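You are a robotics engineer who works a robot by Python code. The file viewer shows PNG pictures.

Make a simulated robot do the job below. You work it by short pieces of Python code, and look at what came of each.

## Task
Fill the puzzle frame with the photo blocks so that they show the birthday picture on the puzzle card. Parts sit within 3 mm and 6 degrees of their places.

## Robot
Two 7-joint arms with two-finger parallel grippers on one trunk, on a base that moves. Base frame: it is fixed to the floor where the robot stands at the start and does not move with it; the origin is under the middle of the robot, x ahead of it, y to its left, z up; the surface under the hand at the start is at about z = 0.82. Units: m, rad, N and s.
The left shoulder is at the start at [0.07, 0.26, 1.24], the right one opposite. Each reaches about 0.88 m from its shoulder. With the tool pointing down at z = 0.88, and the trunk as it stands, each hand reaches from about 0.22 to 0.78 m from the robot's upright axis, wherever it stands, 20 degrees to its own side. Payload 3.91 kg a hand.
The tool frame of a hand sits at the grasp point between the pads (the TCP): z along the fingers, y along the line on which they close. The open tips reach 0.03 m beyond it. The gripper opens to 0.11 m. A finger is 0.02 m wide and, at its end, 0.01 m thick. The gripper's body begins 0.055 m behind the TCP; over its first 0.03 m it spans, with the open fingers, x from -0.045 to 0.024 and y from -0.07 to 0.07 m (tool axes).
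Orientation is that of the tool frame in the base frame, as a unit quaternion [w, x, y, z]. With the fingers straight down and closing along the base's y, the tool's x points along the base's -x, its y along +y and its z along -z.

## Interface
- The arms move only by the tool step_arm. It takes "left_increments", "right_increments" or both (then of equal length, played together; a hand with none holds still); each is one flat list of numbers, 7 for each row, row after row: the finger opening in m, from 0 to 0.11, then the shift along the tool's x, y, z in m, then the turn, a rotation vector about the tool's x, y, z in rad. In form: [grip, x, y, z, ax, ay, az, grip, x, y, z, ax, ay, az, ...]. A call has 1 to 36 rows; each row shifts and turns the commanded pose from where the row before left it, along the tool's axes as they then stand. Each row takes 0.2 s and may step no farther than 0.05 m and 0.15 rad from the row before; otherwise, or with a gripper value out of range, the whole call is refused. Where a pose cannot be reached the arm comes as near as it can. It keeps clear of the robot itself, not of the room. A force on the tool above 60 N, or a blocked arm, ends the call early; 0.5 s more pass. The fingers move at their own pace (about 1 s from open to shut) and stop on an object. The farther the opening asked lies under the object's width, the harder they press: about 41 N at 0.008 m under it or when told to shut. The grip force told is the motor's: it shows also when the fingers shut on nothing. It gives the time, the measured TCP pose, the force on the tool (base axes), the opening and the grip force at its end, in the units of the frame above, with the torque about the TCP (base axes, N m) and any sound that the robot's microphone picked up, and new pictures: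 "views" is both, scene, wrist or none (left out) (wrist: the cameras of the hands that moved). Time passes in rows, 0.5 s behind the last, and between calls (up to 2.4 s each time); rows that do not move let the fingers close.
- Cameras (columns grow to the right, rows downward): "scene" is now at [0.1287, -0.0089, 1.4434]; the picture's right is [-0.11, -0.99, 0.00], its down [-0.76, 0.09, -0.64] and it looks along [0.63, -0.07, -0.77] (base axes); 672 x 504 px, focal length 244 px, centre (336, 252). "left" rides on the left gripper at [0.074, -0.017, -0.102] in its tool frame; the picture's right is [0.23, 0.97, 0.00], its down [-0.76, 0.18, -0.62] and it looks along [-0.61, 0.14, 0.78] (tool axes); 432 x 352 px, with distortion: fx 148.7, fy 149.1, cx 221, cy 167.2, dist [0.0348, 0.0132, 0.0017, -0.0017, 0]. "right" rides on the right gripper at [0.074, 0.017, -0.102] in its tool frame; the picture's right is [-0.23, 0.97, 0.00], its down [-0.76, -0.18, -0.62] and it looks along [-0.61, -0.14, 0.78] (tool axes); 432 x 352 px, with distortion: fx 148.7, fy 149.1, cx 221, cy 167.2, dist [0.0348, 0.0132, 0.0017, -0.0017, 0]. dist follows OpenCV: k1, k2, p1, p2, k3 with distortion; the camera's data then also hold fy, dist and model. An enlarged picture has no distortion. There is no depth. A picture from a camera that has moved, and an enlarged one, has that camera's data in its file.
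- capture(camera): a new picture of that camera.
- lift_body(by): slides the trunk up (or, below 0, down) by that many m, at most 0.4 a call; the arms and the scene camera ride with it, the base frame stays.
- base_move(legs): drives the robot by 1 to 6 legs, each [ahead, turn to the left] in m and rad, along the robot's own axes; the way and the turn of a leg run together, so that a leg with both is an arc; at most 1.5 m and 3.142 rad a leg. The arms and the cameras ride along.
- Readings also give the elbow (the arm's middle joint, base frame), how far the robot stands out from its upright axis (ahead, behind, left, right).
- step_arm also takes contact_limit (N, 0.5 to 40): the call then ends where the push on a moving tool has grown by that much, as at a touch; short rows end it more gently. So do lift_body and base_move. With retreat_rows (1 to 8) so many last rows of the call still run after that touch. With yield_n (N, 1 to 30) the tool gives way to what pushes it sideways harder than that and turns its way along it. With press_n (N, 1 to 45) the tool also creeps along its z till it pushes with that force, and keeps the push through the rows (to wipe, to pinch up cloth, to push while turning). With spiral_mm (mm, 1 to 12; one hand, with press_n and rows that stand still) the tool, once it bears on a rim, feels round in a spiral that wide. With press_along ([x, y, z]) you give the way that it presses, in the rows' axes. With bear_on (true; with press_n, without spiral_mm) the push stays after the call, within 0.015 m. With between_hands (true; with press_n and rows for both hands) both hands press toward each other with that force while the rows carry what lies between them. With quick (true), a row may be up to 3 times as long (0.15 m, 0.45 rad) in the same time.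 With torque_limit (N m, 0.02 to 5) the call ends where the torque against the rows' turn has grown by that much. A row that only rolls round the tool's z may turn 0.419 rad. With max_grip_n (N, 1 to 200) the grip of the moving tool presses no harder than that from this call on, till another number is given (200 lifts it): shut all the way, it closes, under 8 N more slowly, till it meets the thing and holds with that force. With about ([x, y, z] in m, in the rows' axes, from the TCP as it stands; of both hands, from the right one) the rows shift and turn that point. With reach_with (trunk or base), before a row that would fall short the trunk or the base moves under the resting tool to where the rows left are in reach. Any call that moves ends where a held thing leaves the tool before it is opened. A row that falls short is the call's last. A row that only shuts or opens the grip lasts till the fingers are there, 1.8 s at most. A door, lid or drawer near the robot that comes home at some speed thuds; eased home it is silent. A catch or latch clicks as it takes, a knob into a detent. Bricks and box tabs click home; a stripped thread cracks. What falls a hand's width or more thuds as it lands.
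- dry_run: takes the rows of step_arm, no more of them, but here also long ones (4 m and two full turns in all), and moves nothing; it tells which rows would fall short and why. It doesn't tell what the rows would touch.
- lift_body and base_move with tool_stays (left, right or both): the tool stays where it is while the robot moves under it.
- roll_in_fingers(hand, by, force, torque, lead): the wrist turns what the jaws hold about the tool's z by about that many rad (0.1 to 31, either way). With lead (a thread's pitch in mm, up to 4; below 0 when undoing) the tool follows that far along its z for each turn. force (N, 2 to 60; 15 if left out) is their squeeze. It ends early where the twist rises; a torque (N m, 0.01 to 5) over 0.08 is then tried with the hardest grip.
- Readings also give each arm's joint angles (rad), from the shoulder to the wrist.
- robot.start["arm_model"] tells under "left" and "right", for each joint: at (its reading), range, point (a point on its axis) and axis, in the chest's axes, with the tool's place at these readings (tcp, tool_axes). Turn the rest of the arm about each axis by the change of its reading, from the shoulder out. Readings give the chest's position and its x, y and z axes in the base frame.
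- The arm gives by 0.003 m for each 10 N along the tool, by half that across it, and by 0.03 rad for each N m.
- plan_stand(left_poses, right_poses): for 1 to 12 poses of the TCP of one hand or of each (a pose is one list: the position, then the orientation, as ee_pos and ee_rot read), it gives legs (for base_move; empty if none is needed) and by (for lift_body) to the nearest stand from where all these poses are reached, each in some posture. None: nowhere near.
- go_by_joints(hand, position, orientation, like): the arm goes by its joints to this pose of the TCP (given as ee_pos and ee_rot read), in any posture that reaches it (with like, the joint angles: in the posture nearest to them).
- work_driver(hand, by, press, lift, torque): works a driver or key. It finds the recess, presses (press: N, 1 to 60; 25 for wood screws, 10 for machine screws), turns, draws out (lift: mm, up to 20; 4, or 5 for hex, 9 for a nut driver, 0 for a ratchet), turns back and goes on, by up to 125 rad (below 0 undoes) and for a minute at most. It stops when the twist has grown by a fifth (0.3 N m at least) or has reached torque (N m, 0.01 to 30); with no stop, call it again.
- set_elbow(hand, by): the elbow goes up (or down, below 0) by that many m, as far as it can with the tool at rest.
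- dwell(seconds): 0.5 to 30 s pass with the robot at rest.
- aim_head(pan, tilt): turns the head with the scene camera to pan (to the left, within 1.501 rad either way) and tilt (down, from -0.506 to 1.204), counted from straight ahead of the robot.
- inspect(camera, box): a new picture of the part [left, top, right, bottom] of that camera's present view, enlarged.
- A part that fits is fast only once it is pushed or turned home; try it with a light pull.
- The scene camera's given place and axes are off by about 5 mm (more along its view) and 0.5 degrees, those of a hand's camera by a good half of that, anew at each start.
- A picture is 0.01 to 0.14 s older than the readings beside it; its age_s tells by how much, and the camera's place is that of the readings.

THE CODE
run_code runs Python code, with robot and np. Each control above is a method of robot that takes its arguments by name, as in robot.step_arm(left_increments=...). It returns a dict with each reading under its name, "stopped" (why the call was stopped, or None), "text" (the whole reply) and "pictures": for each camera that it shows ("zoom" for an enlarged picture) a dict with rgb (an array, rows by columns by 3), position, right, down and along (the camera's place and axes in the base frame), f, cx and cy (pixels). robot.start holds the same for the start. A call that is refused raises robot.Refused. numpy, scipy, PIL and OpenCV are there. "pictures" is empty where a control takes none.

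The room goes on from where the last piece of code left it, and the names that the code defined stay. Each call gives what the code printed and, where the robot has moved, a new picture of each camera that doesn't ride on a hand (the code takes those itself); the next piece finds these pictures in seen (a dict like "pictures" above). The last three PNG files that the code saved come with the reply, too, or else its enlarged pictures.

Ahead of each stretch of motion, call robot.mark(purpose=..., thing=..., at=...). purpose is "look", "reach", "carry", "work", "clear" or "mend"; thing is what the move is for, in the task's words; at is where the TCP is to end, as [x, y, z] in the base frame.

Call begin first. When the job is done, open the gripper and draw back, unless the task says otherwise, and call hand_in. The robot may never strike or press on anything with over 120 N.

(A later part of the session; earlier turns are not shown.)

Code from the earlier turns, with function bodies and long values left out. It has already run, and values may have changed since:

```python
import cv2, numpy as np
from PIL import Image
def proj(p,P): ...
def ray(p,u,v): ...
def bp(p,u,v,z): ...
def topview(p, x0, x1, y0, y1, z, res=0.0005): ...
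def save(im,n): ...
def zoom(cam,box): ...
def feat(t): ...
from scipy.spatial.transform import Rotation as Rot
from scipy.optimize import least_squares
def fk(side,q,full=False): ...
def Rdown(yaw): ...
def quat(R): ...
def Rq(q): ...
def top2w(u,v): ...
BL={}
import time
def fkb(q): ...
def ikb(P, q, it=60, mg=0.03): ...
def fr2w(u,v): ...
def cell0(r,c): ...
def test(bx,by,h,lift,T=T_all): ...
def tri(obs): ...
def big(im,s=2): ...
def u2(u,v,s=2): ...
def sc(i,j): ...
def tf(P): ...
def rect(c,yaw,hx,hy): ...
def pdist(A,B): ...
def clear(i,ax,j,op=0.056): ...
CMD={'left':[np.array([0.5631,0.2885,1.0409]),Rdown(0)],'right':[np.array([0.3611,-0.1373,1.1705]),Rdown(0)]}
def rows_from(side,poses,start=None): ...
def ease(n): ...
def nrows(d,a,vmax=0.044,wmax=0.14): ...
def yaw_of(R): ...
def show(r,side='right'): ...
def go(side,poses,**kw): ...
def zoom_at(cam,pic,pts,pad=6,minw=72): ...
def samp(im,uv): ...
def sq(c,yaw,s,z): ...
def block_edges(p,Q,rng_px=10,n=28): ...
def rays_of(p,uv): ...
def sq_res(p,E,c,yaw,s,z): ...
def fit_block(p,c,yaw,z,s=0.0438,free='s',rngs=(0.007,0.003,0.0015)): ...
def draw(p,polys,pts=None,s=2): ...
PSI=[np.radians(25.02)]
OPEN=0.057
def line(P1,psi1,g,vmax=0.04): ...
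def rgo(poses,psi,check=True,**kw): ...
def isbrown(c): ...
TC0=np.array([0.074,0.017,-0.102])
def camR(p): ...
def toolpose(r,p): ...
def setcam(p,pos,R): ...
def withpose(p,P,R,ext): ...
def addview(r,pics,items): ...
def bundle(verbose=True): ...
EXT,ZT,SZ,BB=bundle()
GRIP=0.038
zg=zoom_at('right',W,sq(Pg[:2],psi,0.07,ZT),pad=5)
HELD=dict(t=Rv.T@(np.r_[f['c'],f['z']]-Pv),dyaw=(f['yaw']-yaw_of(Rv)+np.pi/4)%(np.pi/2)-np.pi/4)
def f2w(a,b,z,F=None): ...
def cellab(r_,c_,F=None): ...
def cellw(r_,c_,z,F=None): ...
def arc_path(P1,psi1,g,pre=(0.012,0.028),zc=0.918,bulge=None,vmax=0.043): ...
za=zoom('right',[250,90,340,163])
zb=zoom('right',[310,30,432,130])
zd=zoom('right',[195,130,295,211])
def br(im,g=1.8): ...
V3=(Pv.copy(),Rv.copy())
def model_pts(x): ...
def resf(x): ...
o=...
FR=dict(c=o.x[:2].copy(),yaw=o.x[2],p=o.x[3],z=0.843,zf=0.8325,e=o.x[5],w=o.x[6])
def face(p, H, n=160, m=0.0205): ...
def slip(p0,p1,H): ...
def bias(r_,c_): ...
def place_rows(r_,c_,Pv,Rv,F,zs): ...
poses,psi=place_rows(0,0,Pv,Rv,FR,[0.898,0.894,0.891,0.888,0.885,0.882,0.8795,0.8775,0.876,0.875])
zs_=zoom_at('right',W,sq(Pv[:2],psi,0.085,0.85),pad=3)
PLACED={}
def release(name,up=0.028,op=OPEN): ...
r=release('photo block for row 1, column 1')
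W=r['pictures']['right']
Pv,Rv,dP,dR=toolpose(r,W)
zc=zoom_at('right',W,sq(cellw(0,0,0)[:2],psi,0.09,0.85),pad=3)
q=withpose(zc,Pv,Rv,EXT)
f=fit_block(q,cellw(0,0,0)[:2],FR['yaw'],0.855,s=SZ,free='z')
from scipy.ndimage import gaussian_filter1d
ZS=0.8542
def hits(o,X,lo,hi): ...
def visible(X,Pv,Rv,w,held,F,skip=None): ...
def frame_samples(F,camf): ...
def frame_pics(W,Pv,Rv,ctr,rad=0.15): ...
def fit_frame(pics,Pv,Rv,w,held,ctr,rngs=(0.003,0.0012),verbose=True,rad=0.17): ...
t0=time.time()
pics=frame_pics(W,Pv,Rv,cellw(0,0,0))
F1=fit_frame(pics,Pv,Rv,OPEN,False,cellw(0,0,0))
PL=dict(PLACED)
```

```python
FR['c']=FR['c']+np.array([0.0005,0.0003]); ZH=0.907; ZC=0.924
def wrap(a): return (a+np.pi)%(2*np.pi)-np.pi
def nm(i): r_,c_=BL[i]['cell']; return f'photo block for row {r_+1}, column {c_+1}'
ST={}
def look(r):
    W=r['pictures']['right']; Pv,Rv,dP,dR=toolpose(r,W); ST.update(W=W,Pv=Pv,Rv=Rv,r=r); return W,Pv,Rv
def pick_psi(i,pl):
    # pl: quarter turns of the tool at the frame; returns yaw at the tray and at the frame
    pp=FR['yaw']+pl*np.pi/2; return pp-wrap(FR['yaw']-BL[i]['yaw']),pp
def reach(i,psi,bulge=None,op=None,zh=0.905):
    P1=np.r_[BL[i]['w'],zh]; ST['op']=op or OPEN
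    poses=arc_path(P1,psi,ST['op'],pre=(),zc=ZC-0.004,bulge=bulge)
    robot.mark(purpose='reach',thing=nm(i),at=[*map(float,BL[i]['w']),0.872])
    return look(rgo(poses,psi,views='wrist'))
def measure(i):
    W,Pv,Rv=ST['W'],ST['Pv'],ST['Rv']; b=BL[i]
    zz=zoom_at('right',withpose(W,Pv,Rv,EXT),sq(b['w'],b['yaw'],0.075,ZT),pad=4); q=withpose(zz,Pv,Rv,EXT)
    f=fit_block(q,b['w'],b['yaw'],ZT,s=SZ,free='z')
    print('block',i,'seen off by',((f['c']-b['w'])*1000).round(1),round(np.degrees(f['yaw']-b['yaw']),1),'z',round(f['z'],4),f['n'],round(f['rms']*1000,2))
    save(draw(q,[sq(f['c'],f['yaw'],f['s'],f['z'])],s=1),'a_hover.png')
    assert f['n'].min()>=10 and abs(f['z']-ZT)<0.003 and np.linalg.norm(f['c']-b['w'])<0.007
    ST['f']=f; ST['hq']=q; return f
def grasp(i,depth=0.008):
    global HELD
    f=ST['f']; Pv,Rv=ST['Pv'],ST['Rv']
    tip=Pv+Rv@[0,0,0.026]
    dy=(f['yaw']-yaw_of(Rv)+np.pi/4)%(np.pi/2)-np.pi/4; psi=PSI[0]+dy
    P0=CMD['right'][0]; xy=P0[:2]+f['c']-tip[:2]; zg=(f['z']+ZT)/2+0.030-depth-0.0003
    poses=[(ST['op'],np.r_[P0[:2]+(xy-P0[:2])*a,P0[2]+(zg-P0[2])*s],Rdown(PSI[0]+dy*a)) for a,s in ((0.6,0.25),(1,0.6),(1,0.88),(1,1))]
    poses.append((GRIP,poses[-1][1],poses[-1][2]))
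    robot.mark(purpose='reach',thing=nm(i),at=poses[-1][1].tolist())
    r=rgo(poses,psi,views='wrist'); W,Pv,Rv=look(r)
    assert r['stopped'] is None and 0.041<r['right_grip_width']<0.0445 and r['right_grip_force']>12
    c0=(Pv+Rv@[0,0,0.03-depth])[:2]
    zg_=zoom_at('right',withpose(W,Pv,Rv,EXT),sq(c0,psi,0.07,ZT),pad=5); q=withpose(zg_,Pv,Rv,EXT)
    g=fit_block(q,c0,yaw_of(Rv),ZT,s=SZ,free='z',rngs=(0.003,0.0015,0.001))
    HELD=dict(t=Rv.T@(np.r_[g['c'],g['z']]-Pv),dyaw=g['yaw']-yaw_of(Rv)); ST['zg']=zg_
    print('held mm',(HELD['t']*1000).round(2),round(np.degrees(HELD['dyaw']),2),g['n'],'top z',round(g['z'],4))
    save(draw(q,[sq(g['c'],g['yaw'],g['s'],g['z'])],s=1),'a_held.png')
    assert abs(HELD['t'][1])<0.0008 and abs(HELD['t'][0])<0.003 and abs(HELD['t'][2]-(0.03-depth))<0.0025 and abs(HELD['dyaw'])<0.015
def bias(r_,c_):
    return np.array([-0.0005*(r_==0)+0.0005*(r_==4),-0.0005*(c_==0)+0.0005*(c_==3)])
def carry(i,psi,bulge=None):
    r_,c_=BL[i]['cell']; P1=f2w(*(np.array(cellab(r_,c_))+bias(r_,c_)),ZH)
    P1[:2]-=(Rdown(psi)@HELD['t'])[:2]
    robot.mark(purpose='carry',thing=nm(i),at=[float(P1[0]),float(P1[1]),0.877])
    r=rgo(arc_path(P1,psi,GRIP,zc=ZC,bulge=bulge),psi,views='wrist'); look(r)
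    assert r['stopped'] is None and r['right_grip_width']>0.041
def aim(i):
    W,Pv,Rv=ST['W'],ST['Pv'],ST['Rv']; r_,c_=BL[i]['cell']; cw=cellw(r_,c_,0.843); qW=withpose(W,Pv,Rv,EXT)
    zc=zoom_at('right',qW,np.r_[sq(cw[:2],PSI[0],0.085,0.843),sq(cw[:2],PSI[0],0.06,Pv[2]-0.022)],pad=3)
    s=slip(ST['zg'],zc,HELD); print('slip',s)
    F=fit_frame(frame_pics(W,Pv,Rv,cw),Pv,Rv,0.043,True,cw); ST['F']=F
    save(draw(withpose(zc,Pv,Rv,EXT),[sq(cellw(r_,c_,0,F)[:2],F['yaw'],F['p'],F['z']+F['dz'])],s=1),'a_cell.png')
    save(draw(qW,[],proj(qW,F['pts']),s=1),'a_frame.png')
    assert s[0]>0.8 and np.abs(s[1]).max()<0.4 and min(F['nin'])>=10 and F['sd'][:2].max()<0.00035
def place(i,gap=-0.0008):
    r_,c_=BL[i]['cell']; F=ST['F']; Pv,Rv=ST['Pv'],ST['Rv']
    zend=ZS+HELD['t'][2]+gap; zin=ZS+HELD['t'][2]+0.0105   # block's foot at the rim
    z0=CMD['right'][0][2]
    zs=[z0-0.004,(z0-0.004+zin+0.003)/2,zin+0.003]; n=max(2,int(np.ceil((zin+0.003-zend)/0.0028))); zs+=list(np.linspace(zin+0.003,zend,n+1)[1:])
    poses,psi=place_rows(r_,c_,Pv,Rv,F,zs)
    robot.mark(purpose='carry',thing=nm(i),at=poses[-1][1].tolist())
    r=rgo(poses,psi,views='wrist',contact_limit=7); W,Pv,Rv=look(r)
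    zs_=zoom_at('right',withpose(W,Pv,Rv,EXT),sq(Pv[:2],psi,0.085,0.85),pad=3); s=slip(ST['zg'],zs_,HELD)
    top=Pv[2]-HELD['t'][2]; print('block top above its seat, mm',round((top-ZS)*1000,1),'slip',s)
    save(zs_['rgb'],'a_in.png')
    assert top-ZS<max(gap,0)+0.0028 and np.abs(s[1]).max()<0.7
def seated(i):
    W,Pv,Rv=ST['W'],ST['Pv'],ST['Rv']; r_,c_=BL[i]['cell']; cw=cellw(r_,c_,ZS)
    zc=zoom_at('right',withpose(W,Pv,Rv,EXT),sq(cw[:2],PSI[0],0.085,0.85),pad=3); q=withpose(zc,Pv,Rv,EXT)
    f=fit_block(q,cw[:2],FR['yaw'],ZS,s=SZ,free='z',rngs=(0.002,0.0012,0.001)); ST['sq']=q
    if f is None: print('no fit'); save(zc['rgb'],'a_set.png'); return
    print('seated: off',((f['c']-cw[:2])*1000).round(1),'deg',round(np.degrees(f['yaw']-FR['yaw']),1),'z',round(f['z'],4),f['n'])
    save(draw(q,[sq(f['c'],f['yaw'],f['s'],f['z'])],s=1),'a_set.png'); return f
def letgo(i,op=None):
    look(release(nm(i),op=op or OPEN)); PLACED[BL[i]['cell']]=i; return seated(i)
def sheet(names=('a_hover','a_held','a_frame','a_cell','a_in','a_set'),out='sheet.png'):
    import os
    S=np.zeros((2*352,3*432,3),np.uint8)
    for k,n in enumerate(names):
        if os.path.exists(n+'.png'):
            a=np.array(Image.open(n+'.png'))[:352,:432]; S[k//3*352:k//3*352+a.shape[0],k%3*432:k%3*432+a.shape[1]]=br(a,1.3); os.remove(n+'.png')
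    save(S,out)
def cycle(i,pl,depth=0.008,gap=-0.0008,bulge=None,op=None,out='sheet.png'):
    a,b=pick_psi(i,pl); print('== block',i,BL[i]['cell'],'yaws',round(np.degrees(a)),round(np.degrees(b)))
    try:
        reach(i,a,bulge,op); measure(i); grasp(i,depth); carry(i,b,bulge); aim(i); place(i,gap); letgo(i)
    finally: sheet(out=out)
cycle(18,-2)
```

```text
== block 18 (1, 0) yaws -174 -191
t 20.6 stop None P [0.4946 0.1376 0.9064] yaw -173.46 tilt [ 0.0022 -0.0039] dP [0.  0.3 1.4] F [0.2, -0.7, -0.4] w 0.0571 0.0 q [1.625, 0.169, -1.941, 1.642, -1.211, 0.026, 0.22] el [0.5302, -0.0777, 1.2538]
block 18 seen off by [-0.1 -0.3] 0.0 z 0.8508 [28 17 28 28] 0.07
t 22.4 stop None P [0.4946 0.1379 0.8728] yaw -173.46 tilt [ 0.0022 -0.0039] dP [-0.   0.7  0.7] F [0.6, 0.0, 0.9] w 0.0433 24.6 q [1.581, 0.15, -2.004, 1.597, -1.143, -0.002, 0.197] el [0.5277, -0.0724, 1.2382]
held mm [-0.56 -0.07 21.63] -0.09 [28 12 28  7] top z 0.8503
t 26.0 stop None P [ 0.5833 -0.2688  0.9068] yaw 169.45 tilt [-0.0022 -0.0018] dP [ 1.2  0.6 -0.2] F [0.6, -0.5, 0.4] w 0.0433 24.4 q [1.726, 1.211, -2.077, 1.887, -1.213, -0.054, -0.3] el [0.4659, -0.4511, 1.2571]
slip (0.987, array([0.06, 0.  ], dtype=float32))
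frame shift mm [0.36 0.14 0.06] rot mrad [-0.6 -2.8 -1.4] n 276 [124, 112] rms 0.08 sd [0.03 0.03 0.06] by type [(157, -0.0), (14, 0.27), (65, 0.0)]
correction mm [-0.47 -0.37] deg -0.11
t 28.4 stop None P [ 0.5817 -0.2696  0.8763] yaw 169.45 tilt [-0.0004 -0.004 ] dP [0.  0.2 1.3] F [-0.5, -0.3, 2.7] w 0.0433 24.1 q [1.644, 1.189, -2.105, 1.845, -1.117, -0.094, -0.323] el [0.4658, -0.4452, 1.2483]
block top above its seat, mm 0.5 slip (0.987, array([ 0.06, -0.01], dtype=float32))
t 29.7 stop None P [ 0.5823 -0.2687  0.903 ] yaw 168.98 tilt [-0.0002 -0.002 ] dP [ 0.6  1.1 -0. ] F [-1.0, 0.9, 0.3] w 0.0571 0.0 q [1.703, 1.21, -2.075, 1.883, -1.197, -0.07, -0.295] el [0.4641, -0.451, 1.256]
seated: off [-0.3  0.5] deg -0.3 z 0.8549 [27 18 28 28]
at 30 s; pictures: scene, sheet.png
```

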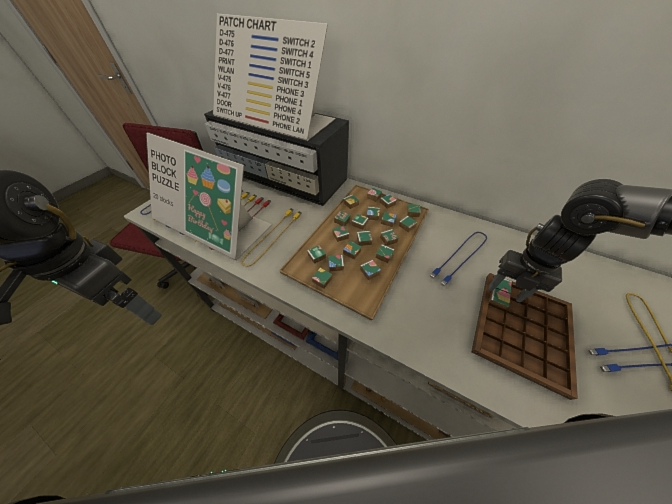

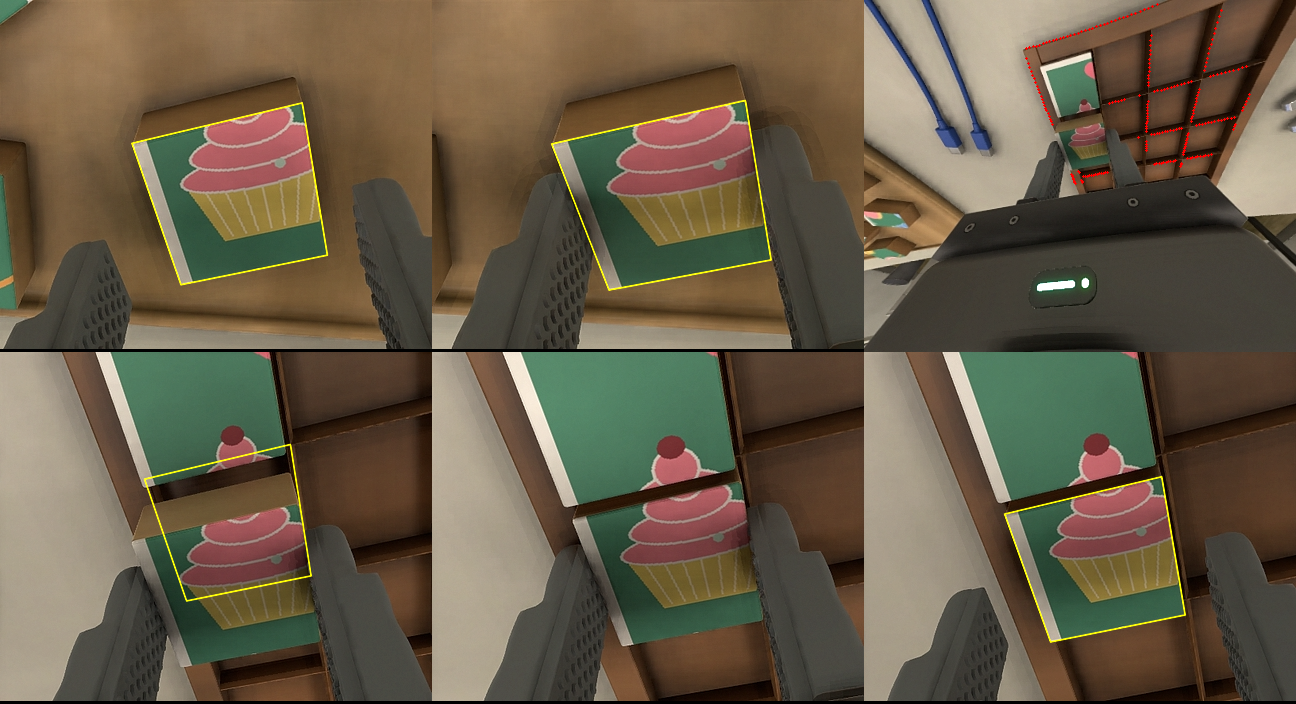

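```python
def refresh(ids,known):
    S=robot.capture(camera='scene')['pictures']['scene']; fs={}
    for i in ids:
        b=BL[i]; zz=zoom_at('scene',S,sq(b['w'],b['yaw'],0.2,ZT),pad=4)
        f=fit_block(zz,b['w']+ST.get('soff',np.array([0,-0.006])),b['yaw'],ZT,rngs=(0.012,0.006,0.003,0.0015))
        if f is not None and f['n'].min()>=10 and abs(f['s']-SZ)<0.0015: fs[i]=f
        else: print(i,'no fit')
    kn=[i for i in known if i in fs]; off=np.mean([BL[i]['w']-fs[i]['c'] for i in kn],0); dy=np.mean([BL[i]['yaw']-fs[i]['yaw'] for i in kn])
    for i,f in fs.items():
        print(i,((f['c']+off-BL[i]['w'])*1000).round(1),round(np.degrees(f['yaw']+dy-BL[i]['yaw']),1),round(f['s'],4),f['n'])
    print('off',off,dy); return fs,off,dy
fs,off,dy=refresh(range(18),[12,13,14,15,16,17])
for i,f in fs.items():
    if i<12: BL[i]['w']=f['c']+off; BL[i]['yaw']=f['yaw']+dy
cycle(12,-2)
```

```text
0 no fit
6 no fit
1 [ 0.4 -2. ] 0.6 0.0444 [28 28 22 13]
2 [-0.4 -1.6] -0.8 0.0445 [28 10 24 28]
3 [ 1.2 -2.3] 0.8 0.0443 [26 28 28 28]
4 [ 0.5 -2.8] -0.6 0.0444 [28 28 27 28]
5 [ 0.2 -2.2] -0.9 0.0445 [28 28 28 26]
7 [ 0.6 -2.9] -1.0 0.0446 [23 25 19 25]
8 [ 0.7 -2.6] -0.9 0.0443 [28 28 28 28]
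9 [ 0.4 -2. ] -0.7 0.0444 [28 27 27 28]
10 [ 1.  -2.4] 0.4 0.0442 [26 27 28 28]
11 [ 1.1 -2.8] -0.4 0.0443 [28 28 28 28]
12 [ 1.3 -0.3] -0.0 0.0443 [28 28 26 28]
13 [0.5 0.1] -0.2 0.0444 [28 27 28 28]
14 [-0.  -0.4] 0.1 0.0442 [28 28 28 28]
15 [-0.4  0.4] 0.0 0.0443 [23 28 28 28]
16 [-0.3  0.1] -0.1 0.0442 [28 28 28 27]
17 [-1.   0.1] 0.2 0.0442 [28 28 27 27]
off [-0.00131773  0.0076602 ] -0.0019002687101143019
== block 12 (2, 0) yaws -282 -191
t 33.1 stop None P [0.6452 0.0631 0.9053] yaw 78.23 tilt [-0.0016 -0.0013] dP [-0.6 -0.7  0.3] F [0.0, 0.2, -0.6] w 0.0571 0.0 q [1.609, 0.337, -1.944, 1.244, -1.239, 0.147, 1.571] el [0.5485, -0.1385, 1.2446]
block 12 seen off by [0.2 0.4] -0.1 z 0.851 [28 28 26 28] 0.04
t 34.9 stop None P [0.6449 0.0645 0.8725] yaw 77.66 tilt [ 0.0041 -0.0019] dP [-1.6  0.7  0.3] F [-0.3, -0.5, 0.2] w 0.0431 24.3 q [1.548, 0.321, -1.955, 1.194, -1.199, 0.119, 1.553] el [0.5462, -0.1318, 1.2213]
held mm [ 0.05 -0.04 22.06] 0.28 [26 10 28  5] top z 0.8496
t 38.7 stop None P [ 0.5355 -0.2608  0.9071] yaw 169.45 tilt [-0.0022 -0.0018] dP [ 0.7 -0.4  0.1] F [0.1, 0.4, 0.0] w 0.0431 23.5 q [1.808, 1.243, -2.182, 2.089, -1.197, -0.119, -0.147] el [0.4563, -0.4606, 1.2635]
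slip (0.987, array([ 0.08, -0.03], dtype=float32))
frame shift mm [ 0.47 -0.23 -0.13] rot mrad [ 0.3 -2.1 -0. ] n 328 [92, 128] rms 0.1 sd [0.06 0.03 0.06] by type [(160, -0.01), (20, 0.24), (40, -0.0)]
correction mm [-0.24  0.54] deg -0.33
t 40.9 stop None P [ 0.5343 -0.2593  0.8766] yaw 169.09 tilt [ 0.004  -0.0004] dP [-0.2  0.6  1.1] F [1.3, -0.7, 2.7] w 0.0431 24.2 q [1.714, 1.227, -2.171, 2.053, -1.131, -0.168, -0.171] el [0.4568, -0.4561, 1.245]
block top above its seat, mm 0.5 slip (0.989, array([ 0.1 , -0.01], dtype=float32))
t 42.2 stop None P [ 0.5335 -0.2607  0.9045] yaw 169.09 tilt [0.0042 0.0016] dP [-1.  -0.8  1. ] F [0.7, -1.0, 0.0] w 0.0569 0.0 q [1.78, 1.253, -2.138, 2.1, -1.216, -0.127, -0.14] el [0.4507, -0.4627, 1.2555]
seated: off [-0.  -0.6] deg 0.1 z 0.8551 [28 27 27 28]
at 42 s; pictures: scene, sheet.png
```

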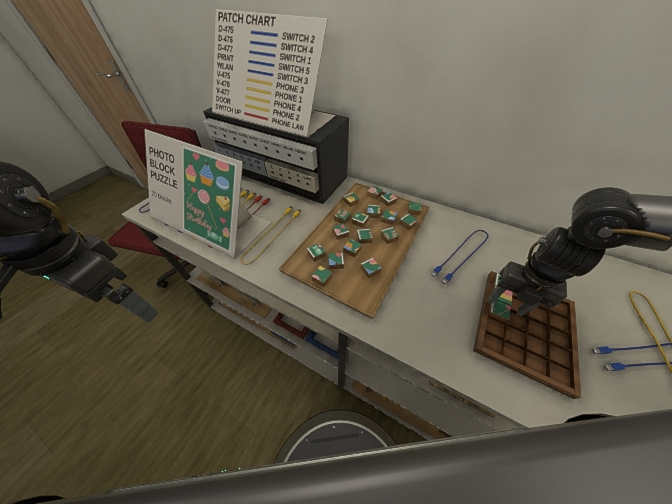

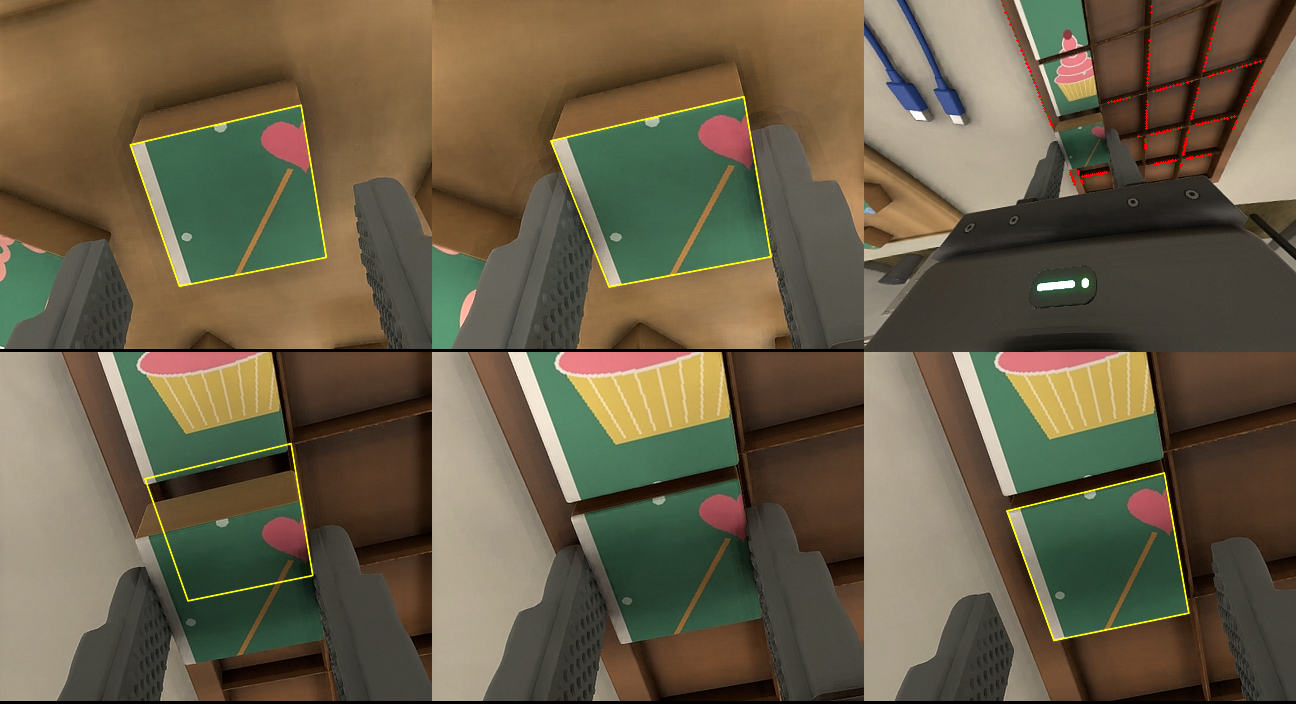

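```python
for i in (0,6): BL[i]['w']=BL[i]['w']+np.array([0.0003,-0.002])
ZS=0.8548
cycle(9,-2)
```

```text
== block 9 (3, 0) yaws -229 -191
t 45.0 stop None P [0.7226 0.062  0.9043] yaw 130.82 tilt [-0.0055  0.0025] dP [-0.4 -0.9 -0.7] F [-0.5, -0.3, 0.4] w 0.0569 0.2 q [1.567, 0.154, -2.11, 0.653, -1.22, 0.426, 0.3] el [0.5279, -0.0741, 1.2251]
block 9 seen off by [-1.7  1.2] -0.2 z 0.8506 [28 27 25 28] 0.07
t 47.3 stop None P [0.7211 0.0651 0.8713] yaw 130.3 tilt [-0.0073  0.0034] dP [-0.9  0.8 -0.7] F [0.7, 0.5, 0.0] w 0.0429 24.2 q [1.503, 0.112, -2.15, 0.557, -1.173, 0.456, 0.291] el [0.5238, -0.0644, 1.1976]
held mm [-0.31  0.13 20.53] 0.61 [25  9 28  3] top z 0.8509
t 51.0 stop None P [ 0.487  -0.2527  0.9083] yaw 169.45 tilt [-0.0018  0.0022] dP [-1.4 -1.2  1.3] F [-0.6, -0.1, -0.1] w 0.0429 24.2 q [1.717, 1.279, -2.072, 2.272, -1.262, -0.194, 0.003] el [0.4454, -0.4707, 1.2498]
slip (0.994, array([0.12, 0.  ], dtype=float32))
frame shift mm [-0.1  -0.54  0.39] rot mrad [ 0.2 -1.1 -0.4] n 335 [115, 108] rms 0.09 sd [0.06 0.03 0.07] by type [(120, -0.0), (28, 0.25), (75, -0.02)]
correction mm [1.05 0.39] deg -0.72
t 53.2 stop None P [ 0.4886 -0.2498  0.8751] yaw 168.64 tilt [-0.002   0.0002] dP [-0.8  1.3  0.6] F [-0.4, -0.2, 3.0] w 0.0429 23.4 q [1.62, 1.253, -2.089, 2.211, -1.173, -0.26, -0.035] el [0.4543, -0.4606, 1.2363]
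block top above its seat, mm -0.1 slip (0.994, array([0.13, 0.  ], dtype=float32))
t 54.5 stop None P [ 0.49   -0.2521  0.9035] yaw 168.64 tilt [ 0. -0.] dP [ 0.6 -1.   1. ] F [0.5, 0.2, -0.1] w 0.0568 0.0 q [1.688, 1.276, -2.051, 2.26, -1.26, -0.204, 0.009] el [0.451, -0.4706, 1.2457]
seated: off [ 0.6 -0.3] deg -0.2 z 0.8551 [28 26 27 28]
at 54 s; pictures: scene, sheet.png
```

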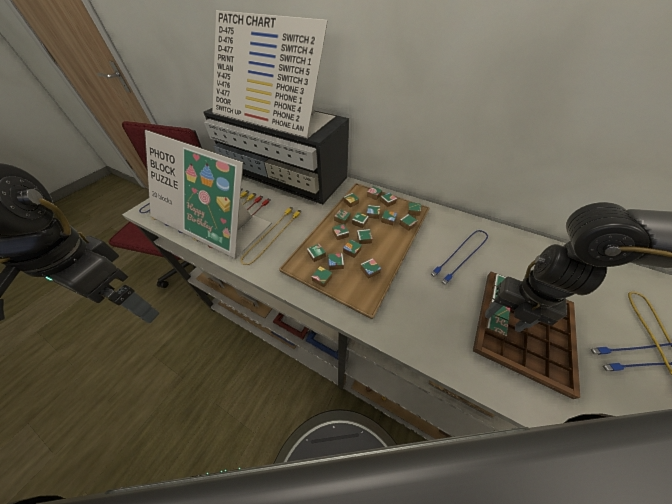

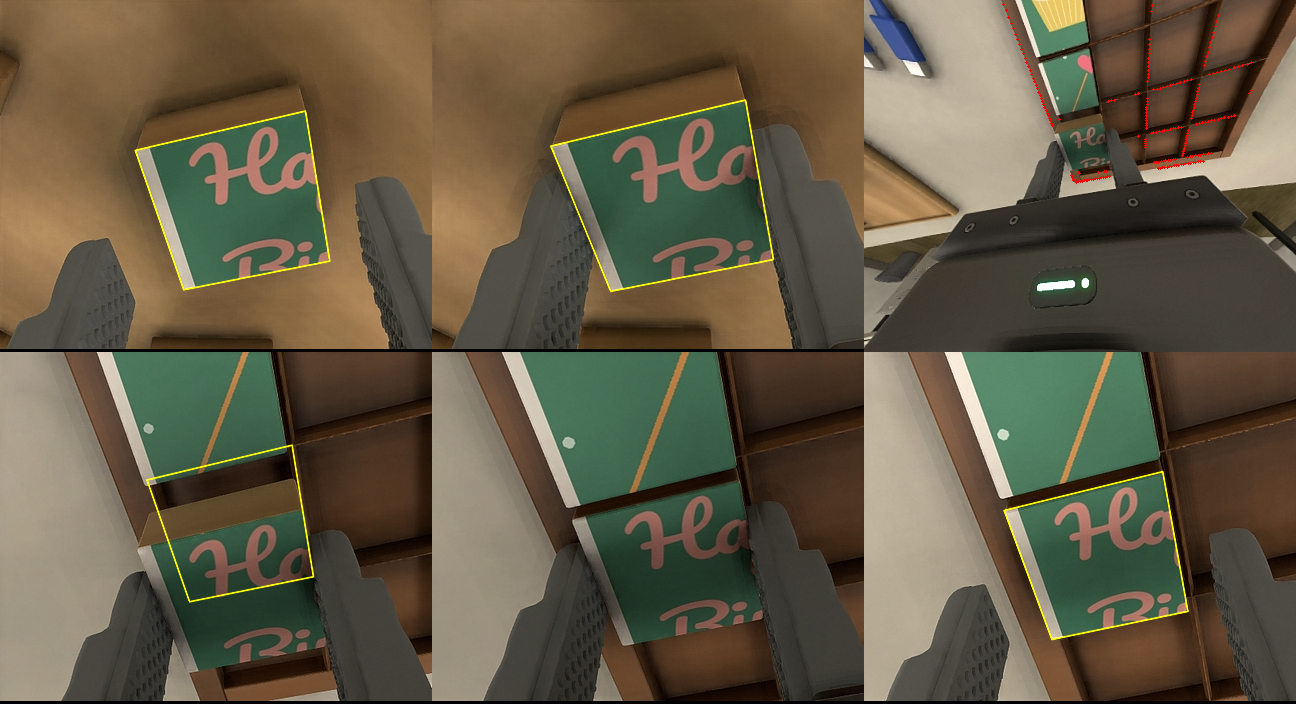

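```python
def test_cycle(i,pl,bulge=None):
    a,b=pick_psi(i,pl); P0=CMD['right'][0]; p0=PSI[0]; cw=cellw(*BL[i]['cell'],0); w=BL[i]['w']
    pts=[]
    def seg(Pa,pa,Pb,pb,n,bl=None):
        for s in np.arange(1,n+1)/n:
            P=Pa+(Pb-Pa)*s
            if bl is not None: P[:2]+=4*s*(1-s)*np.asarray(bl)
            pts.append((OPEN,P,Rdown(pa+(pb-pa)*s)))
    seg(np.r_[P0[:2],0.92],p0,np.r_[w,0.92],a,8,bulge)
    pts.append((OPEN,np.r_[w,0.87],Rdown(a))); pts.append((OPEN,np.r_[w,0.92],Rdown(a)))
    seg(np.r_[w,0.92],a,np.r_[cw[:2],0.92],b,8,bulge); pts.append((OPEN,np.r_[cw[:2],0.874],Rdown(b)))
    print(i,pl,round(np.degrees(a)),round(np.degrees(b)),robot.dry_run(right_increments=rows_from('right',pts))['text'][:420])
for i,pl in ((10,-2),(14,-2),(16,-1),(17,-2),(15,-2),(11,-2),(13,-3)): test_cycle(i,pl)
```

```text
10 -2 -244 -191 every row is in reach
14 -2 -132 -191 every row is in reach
16 -1 -157 -101 every row is in reach
17 -2 -105 -191 every row is in reach
15 -2 -220 -191 every row is in reach
11 -2 -229 -191 right hand would fall short: row 8, 9, 10 (row 8: joint 3 at its end (1 is at the shoulder); short by 0.037 m and 0.035 rad; another posture of the arm reaches the last pose; with reach_with the robot looks for a place from which the rows are in reach)
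13 -3 -106 -281 every row is in reach
at 54 s; pictures: scene
```

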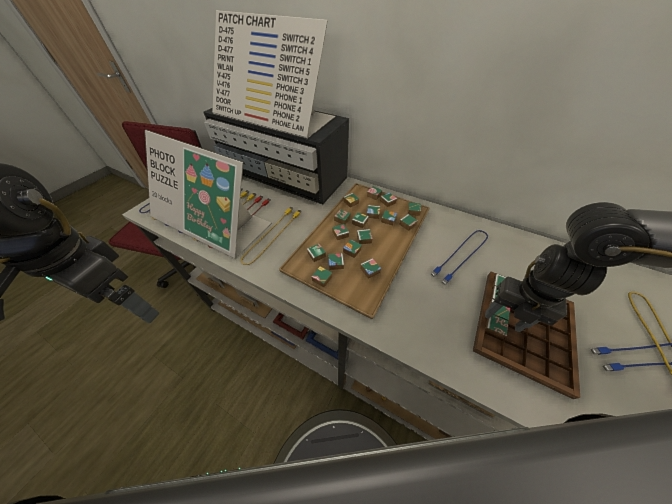

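```python
cycle(10,-2)
```

```text
== block 10 (4, 0) yaws -244 -191
t 57.7 stop None P [0.6927 0.1418 0.9034] yaw 115.83 tilt [-0.0045  0.0004] dP [ 0.3 -1.6 -1.6] F [-1.1, -0.2, -0.1] w 0.0568 0.0 q [1.532, -0.101, -2.288, 0.41, -1.201, 0.63, 0.63] el [0.4879, 0.007, 1.21]
block 10 seen off by [-0.7  0.5] -0.0 z 0.85 [27 28 28 28] 0.08
t 59.9 stop None P [0.6882 0.1434 0.8706] yaw 115.83 tilt [-0.0028 -0.0006] dP [-3.  -1.5 -1.1] F [0.1, -0.2, 0.1] w 0.0432 24.6 q [1.471, -0.131, -2.396, 0.367, -1.1, 0.696, 0.698] el [0.4769, 0.0121, 1.1839]
held mm [ 8.100e-01 -2.000e-02  2.047e+01] 0.13 [28  9 27  5] top z 0.8506
t 63.5 stop None P [ 0.4409 -0.2447  0.9064] yaw 169.56 tilt [ 0. -0.] dP [-0.1 -2.  -0.6] F [-0.6, -0.4, -0.3] w 0.0432 24.1 q [1.658, 1.267, -2.063, 2.442, -1.278, -0.291, 0.175] el [0.4517, -0.4643, 1.2431]
slip (0.99, array([0.21, 0.04], dtype=float32))
frame shift mm [ 0.72 -0.28 -0.09] rot mrad [ 0.1 -0.1 -0.9] n 268 [90, 80] rms 0.06 sd [0.07 0.03 0.09] by type [(82, -0.02), (26, 0.11), (62, -0.03)]
correction mm [1.07 1.46] deg -0.36
t 65.3 stop stopped in row 6 (right hand): the force on the tool changed by as much as was asked; the commanded pose now lies on the row's line, as far along as the tool got P [ 0.4415 -0.2424  0.8866] yaw 168.86 tilt [ 0. -0.] dP [-0.5 -1.2 12.1] F [0.3, 0.0, 0.3] w 0.0432 23.9 q [1.588, 1.246, -2.072, 2.393, -1.223, -0.344, 0.143] el [0.4533, -0.4616, 1.2344]
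block top above its seat, mm 11.2 slip (0.989, array([0.15, 0.02], dtype=float32))
Traceback (most recent call last):
  File "code29", line 1, in <module>
    cycle(10,-2)
    ~~~~~^^^^^^^
  File "code25", line 88, in cycle
    reach(i,a,bulge,op); measure(i); grasp(i,depth); carry(i,b,bulge); aim(i); place(i,gap); letgo(i)
                                                                               ~~~~~^^^^^^^
  File "code25", line 68, in place
    assert top-ZS<max(gap,0)+0.0028 and np.abs(s[1]).max()<0.7
           ^^^^^^^^^^^^^^^^^^^^^^^^^^^^^^^^^^^^^^^^^^^^^^^^^^^
AssertionError
at 65 s; pictures: scene, sheet.png
```

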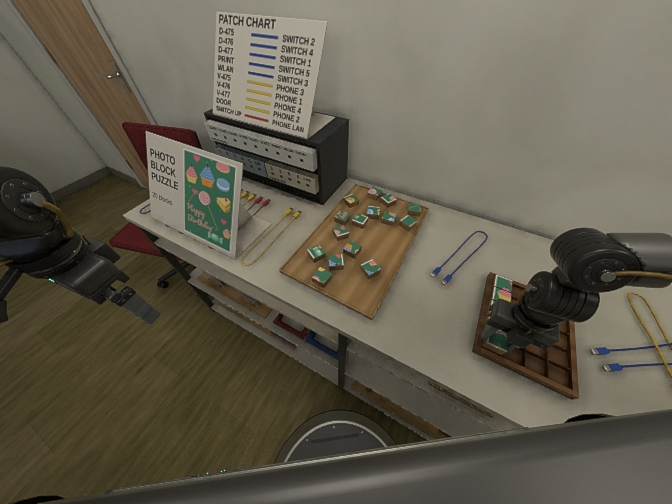

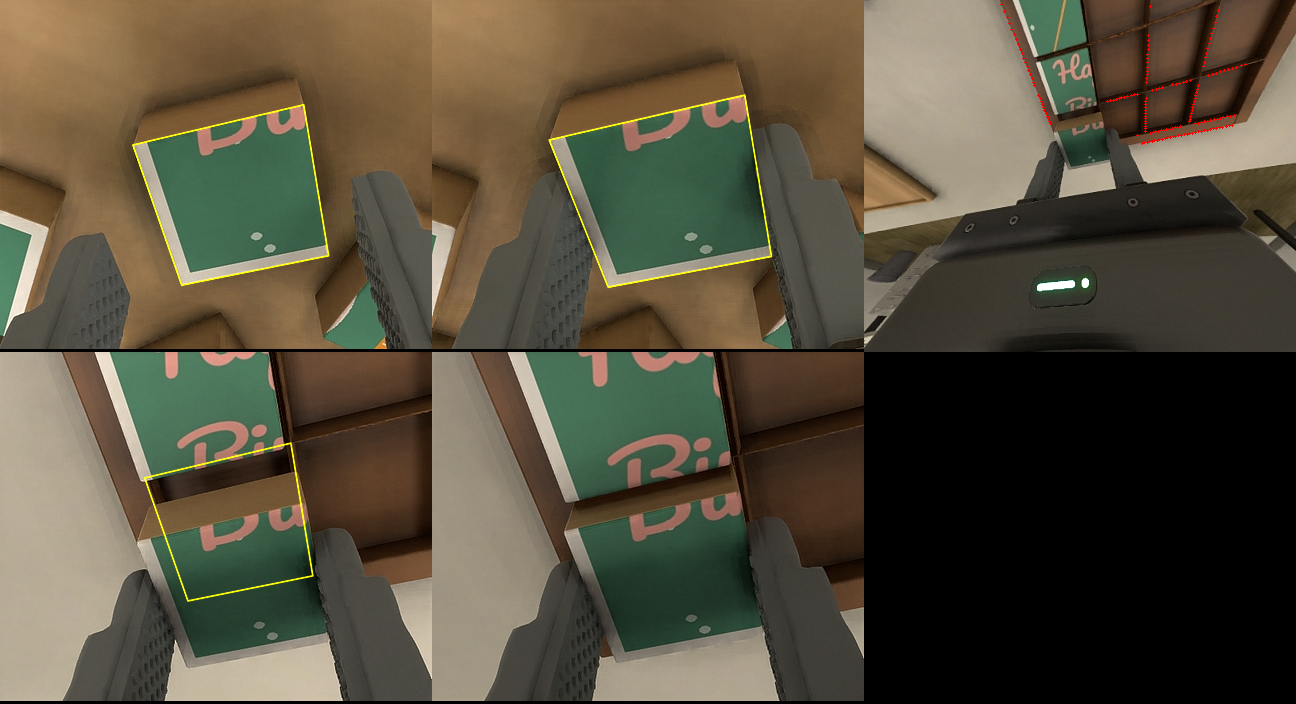

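```python
W,Pv,Rv=ST['W'],ST['Pv'],ST['Rv']; cw=cellw(4,0,0.843)
F=fit_frame(frame_pics(W,Pv,Rv,cw),Pv,Rv,0.043,True,cw)
def offset_in_cell(i,F):
    Pv,Rv=ST['Pv'],ST['Rv']; blk=Pv+Rv@(HELD['t']+[0,0,0.022]); d=blk-cellw(*BL[i]['cell'],F['z']+F['dz'],F)
    o=Rot.from_euler('z',-F['yaw']).apply(d); dy=(yaw_of(Rv)+HELD['dyaw']-F['yaw']+np.pi/4)%(np.pi/2)-np.pi/4
    print('foot offset (far, left, above rim) mm',(o*1000).round(2),'deg',round(np.degrees(dy),2)); return o,dy
offset_in_cell(10,F)
z1=zoom_at('right',withpose(W,Pv,Rv,EXT),sq(Pv[:2],PSI[0],0.062,0.855),pad=2); q=withpose(z1,Pv,Rv,EXT)
save(br(draw(q,[sq(cellw(4,0,0,F)[:2],F['yaw'],0.0448,F['z']+F['dz'])]),1.6),'a.png')
print(ST['r']['text'])
```

```text
frame shift mm [-0.83  0.16 -0.38] rot mrad [-1.9 -0.6 -0.1] n 268 [95, 93] rms 0.09 sd [0.08 0.03 0.12] by type [(86, 0.0), (39, 0.12), (63, -0.05)]
foot offset (far, left, above rim) mm [1.71 0.   1.34] deg -0.36
time: 65.3
left_ee_pos: [0.1951, 0.456, 1.0994]
left_ee_rot: [0.001, 0.03, 1.0, 0.001]
left_contact_force: [0.2, 0.2, 1.0]
left_ft_torque: [0.01, -0.02, -0.03]
left_grip_width: 0.11
left_grip_force: 0.1
left_joint angles: [2.334, 0.908, -2.108, 2.431, -1.292, 0.354, 2.522]
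left_elbow: [0.0081, 0.6036, 1.41]
right_ee_pos: [0.4415, -0.2424, 0.8866]
right_ee_rot: [0.0, 0.995, -0.097, 0.0]
right_contact_force: [0.3, 0.0, 0.3]
right_ft_torque: [-0.03, -0.02, 0.02]
right_grip_width: 0.0432
right_grip_force: 23.9
right_joint angles: [1.588, 1.246, -2.072, 2.393, -1.223, -0.344, 0.143]
right_elbow: [0.4533, -0.4616, 1.2344]
right joints allow a turn about the tool's z of: [2.793, -3.142]
trunk travel left (down, up): [-0.757, 0.183]
robot x, y, heading: [0.0003, -0.003, 0.439]
stands out: [0.418, 0.284, 0.619, 0.683]
chest position: [-0.0002, -0.0002, 1.246]
chest axes: [[0.9058, 0.4236, -0.0001], [-0.4236, 0.9058, 0.0], [0.0001, 0.0, 1.0]]
head pan, tilt: [-0.113, 0.878]
stopped in row 6 (right hand): the force on the tool changed by as much as was asked; the commanded pose now lies on the row's line, as far along as the tool got
at 65 s; pictures: a.png
```

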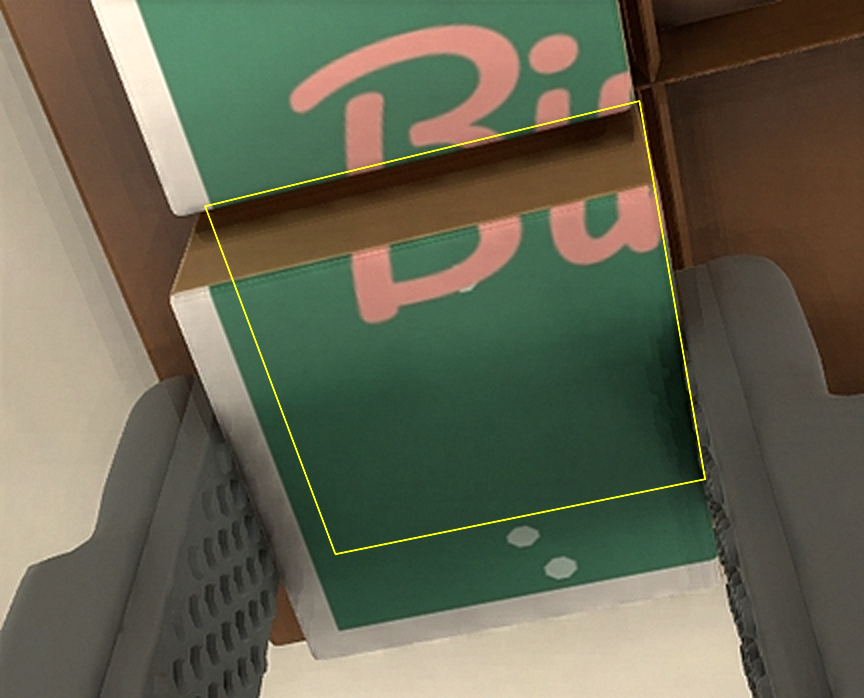

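```python
def insert(i,F,gap=-0.0008,purpose='carry',lim=8):
    r_,c_=BL[i]['cell']; o,dy=offset_in_cell(i,F)
    d=Rot.from_euler('z',F['yaw']).apply(np.r_[bias(r_,c_)*0.7-o[:2],0]); P0=CMD['right'][0]; psi=PSI[0]-dy
    zend=ZS+HELD['t'][2]+gap; n=max(2,int(np.ceil((P0[2]-zend)/0.003)))
    zs=[P0[2]-0.0003]+list(np.linspace(P0[2],zend,n+1)[1:])
    poses=[(GRIP,np.r_[(P0+d)[:2],z],Rdown(psi)) for z in zs]
    robot.mark(purpose=purpose,thing=nm(i),at=poses[-1][1].tolist())
    r=rgo(poses,psi,views='wrist',contact_limit=lim); W,Pv,Rv=look(r)
    if r['stopped']: CMD['right'][0][2]=Pv[2]
    zs_=zoom_at('right',withpose(W,Pv,Rv,EXT),sq(Pv[:2],psi,0.085,0.85),pad=3); s=slip(ST['zg'],zs_,HELD)
    top=Pv[2]-HELD['t'][2]; print('block top above its seat, mm',round((top-ZS)*1000,1),'slip',s)
    save(zs_['rgb'],'a_in.png')
    assert top-ZS<max(gap,0)+0.0028 and np.abs(s[1]).max()<0.7
CMD['right'][0][2]=0.8866
try:
    insert(10,F,purpose='mend'); letgo(10)
finally: sheet()
```

```text
foot offset (far, left, above rim) mm [1.71 0.   1.34] deg -0.36
t 66.9 stop None P [ 0.4406 -0.2432  0.8753] yaw 169.45 tilt [-0.0002 -0.002 ] dP [-0.  -1.9  0.8] F [-1.0, -0.1, 2.0] w 0.0432 24.2 q [1.55, 1.239, -2.077, 2.372, -1.192, -0.374, 0.113] el [0.4528, -0.4582, 1.2248]
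block top above its seat, mm -0.1 slip (0.989, array([0.17, 0.01], dtype=float32))
t 68.4 stop None P [ 0.4405 -0.2419  0.9033] yaw 169.45 tilt [-0.0002 -0.002 ] dP [-0.1 -0.6  0.8] F [-0.4, -0.5, 0.3] w 0.057 0.0 q [1.627, 1.258, -2.042, 2.435, -1.278, -0.302, 0.178] el [0.451, -0.4642, 1.2421]
seated: off [ 0.3 -0.6] deg 0.1 z 0.8543 [28 28 28 28]
at 68 s; pictures: scene, sheet.png
```

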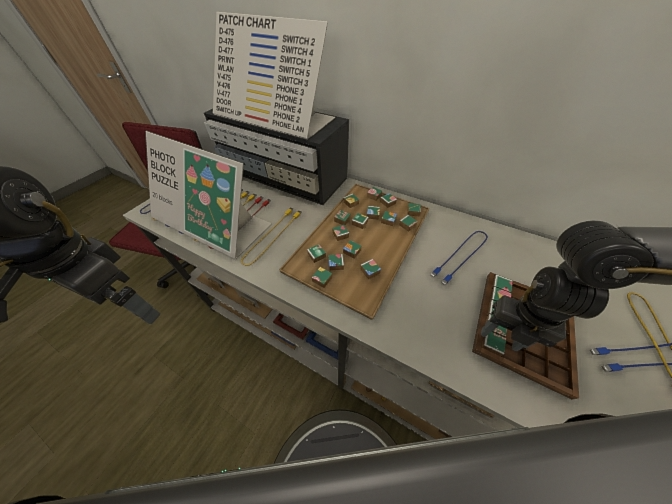

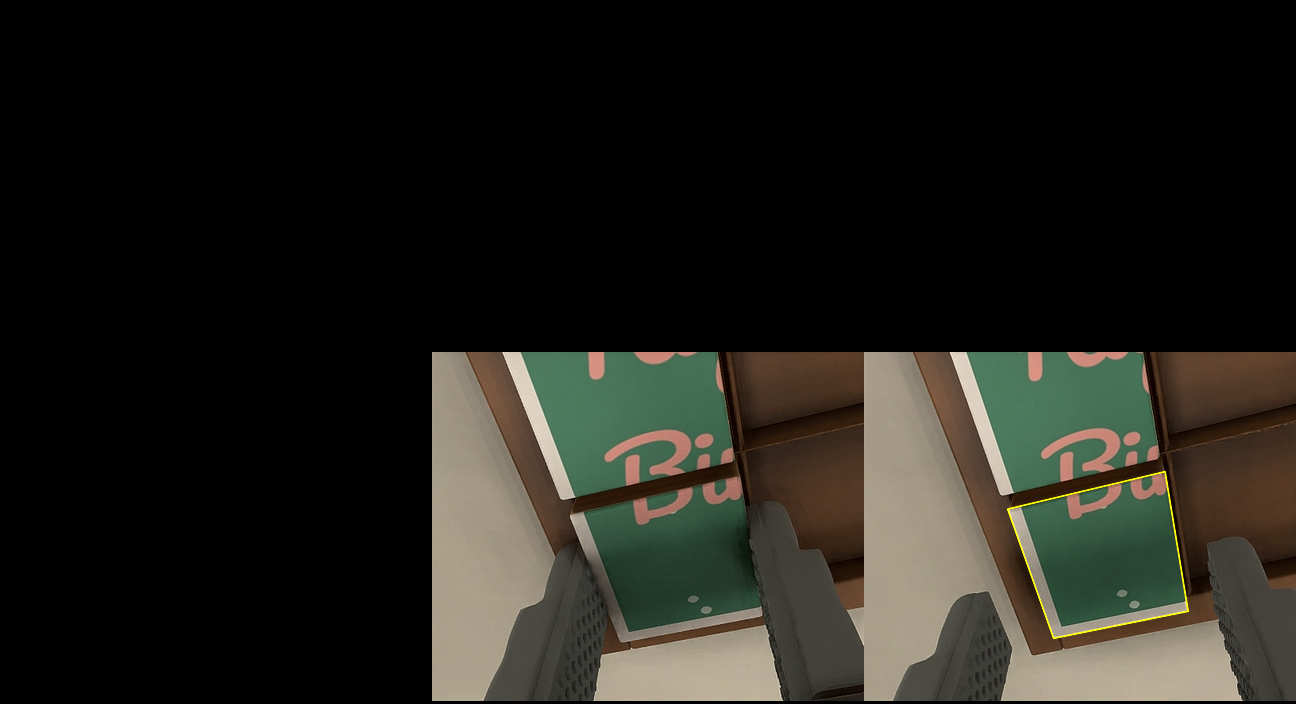

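```python
def carry_path(P1,psi1,bulge=None,vmax=0.043,wmax=0.14):
    P0=CMD['right'][0].copy(); p0=PSI[0]; poses=[(GRIP,P0+[0,0,dz],Rdown(p0)) for dz in (0.012,0.030)]
    L=np.linalg.norm((P1-P0)[:2])+(0 if bulge is None else 1.2*np.linalg.norm(bulge)); need=max(L/vmax,abs(psi1-p0)/wmax)
    head=[0.25,0.55,0.85]; tail=[0.72,0.42,0.18,0.04]; v=np.array(head+[1]*max(0,int(np.ceil(need-sum(head)-sum(tail))))+tail); ss=np.cumsum(v)/v.sum(); n=len(ss)
    zs=np.full(n,ZC); zs[0]=ZC-0.009; zs[1]=ZC-0.002; zs[-3:]=[0.921,0.916,0.910]
    for s,z in zip(ss,zs):
        P=P0+(P1-P0)*s; P[2]=z
        if bulge is not None: P[:2]+=4*s*(1-s)*np.asarray(bulge)
        poses.append((GRIP,P,Rdown(p0+(psi1-p0)*s)))
    for s in (0.35,0.68,0.9,1): poses.append((GRIP,np.r_[P1[:2],0.910+(P1[2]-0.910)*s],Rdown(psi1)))
    return poses
def carry(i,psi,bulge=None,above=0.0035):
    r_,c_=BL[i]['cell']; P1=f2w(*(np.array(cellab(r_,c_))+0.7*bias(r_,c_)),ZS+HELD['t'][2]+0.0105+above)
    P1[:2]-=(Rdown(psi)@HELD['t'])[:2]; psi=psi-HELD['dyaw']*0.6
    robot.mark(purpose='carry',thing=nm(i),at=[float(P1[0]),float(P1[1]),0.877])
    r=rgo(carry_path(P1,psi,bulge),psi,views='wrist'); look(r)
    assert r['stopped'] is None and r['right_grip_width']>0.041 and abs(r['right_contact_force'][2])<4
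def cycle(i,pl,depth=0.008,gap=-0.0008,bulge=None,op=None,out='sheet.png',ang=None):
    a,b=ang or pick_psi(i,pl); print('== block',i,BL[i]['cell'],'yaws',round(np.degrees(a)),round(np.degrees(b)))
    try:
        reach(i,a,bulge,op); measure(i); grasp(i,depth); carry(i,b,bulge); aim(i); insert(i,ST['F'],gap); letgo(i)
    finally: sheet(out=out)
cycle(14,-2)
```

```text
== block 14 (0, 2) yaws -132 -191
t 71.4 stop None P [0.5668 0.0951 0.9064] yaw -131.69 tilt [-0.0002 -0.0045] dP [-2.1  1.4  1.4] F [0.0, 0.0, 1.0] w 0.057 0.0 q [1.663, 0.29, -2.002, 1.532, -1.175, 0.106, -0.735] el [0.5421, -0.1233, 1.2612]
block 14 seen off by [-1.1  0.7] -0.2 z 0.8499 [28 23 28 28] 0.06
t 73.3 stop None P [0.5684 0.0944 0.8729] yaw -131.59 tilt [-0.0053  0.002 ] dP [-1.1  0.4  1.3] F [0.1, 0.6, 0.5] w 0.0427 24.5 q [1.599, 0.283, -2.021, 1.487, -1.127, 0.065, -0.764] el [0.543, -0.121, 1.2384]
held mm [-0.45 -0.14 21.99] 0.02 [28  9 28  6] top z 0.8507
t 77.8 stop None P [ 0.6117 -0.3719  0.8899] yaw 169.45 tilt [-0.0018  0.0022] dP [ 0.8 -0.7 -0.9] F [-0.5, 0.3, -0.5] w 0.0427 24.5 q [1.696, 1.351, -2.072, 1.63, -1.19, 0.009, -0.679] el [0.429, -0.4861, 1.2424]
slip (0.99, array([ 0.04, -0.  ], dtype=float32))
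frame shift mm [ 0.29 -0.52 -0.39] rot mrad [ 1.  -0.4 -1.7] n 62 [2, 60] rms 0.05 sd [0.18 0.09 0.1 ] by type [(9, -0.01), (17, 0.07), (36, -0.03)]
Traceback (most recent call last):
  File "code32", line 23, in <module>
    cycle(14,-2)
    ~~~~~^^^^^^^
  File "code32", line 21, in cycle
    reach(i,a,bulge,op); measure(i); grasp(i,depth); carry(i,b,bulge); aim(i); insert(i,ST['F'],gap); letgo(i)
                                                                       ~~~^^^
  File "code25", line 56, in aim
    assert s[0]>0.8 and np.abs(s[1]).max()<0.4 and min(F['nin'])>=10 and F['sd'][:2].max()<0.00035
           ^^^^^^^^^^^^^^^^^^^^^^^^^^^^^^^^^^^^^^^^^^^^^^^^^^^^^^^^^^^^^^^^^^^^^^^^^^^^^^^^^^^^^^^
AssertionError
at 78 s; pictures: scene, sheet.png
```

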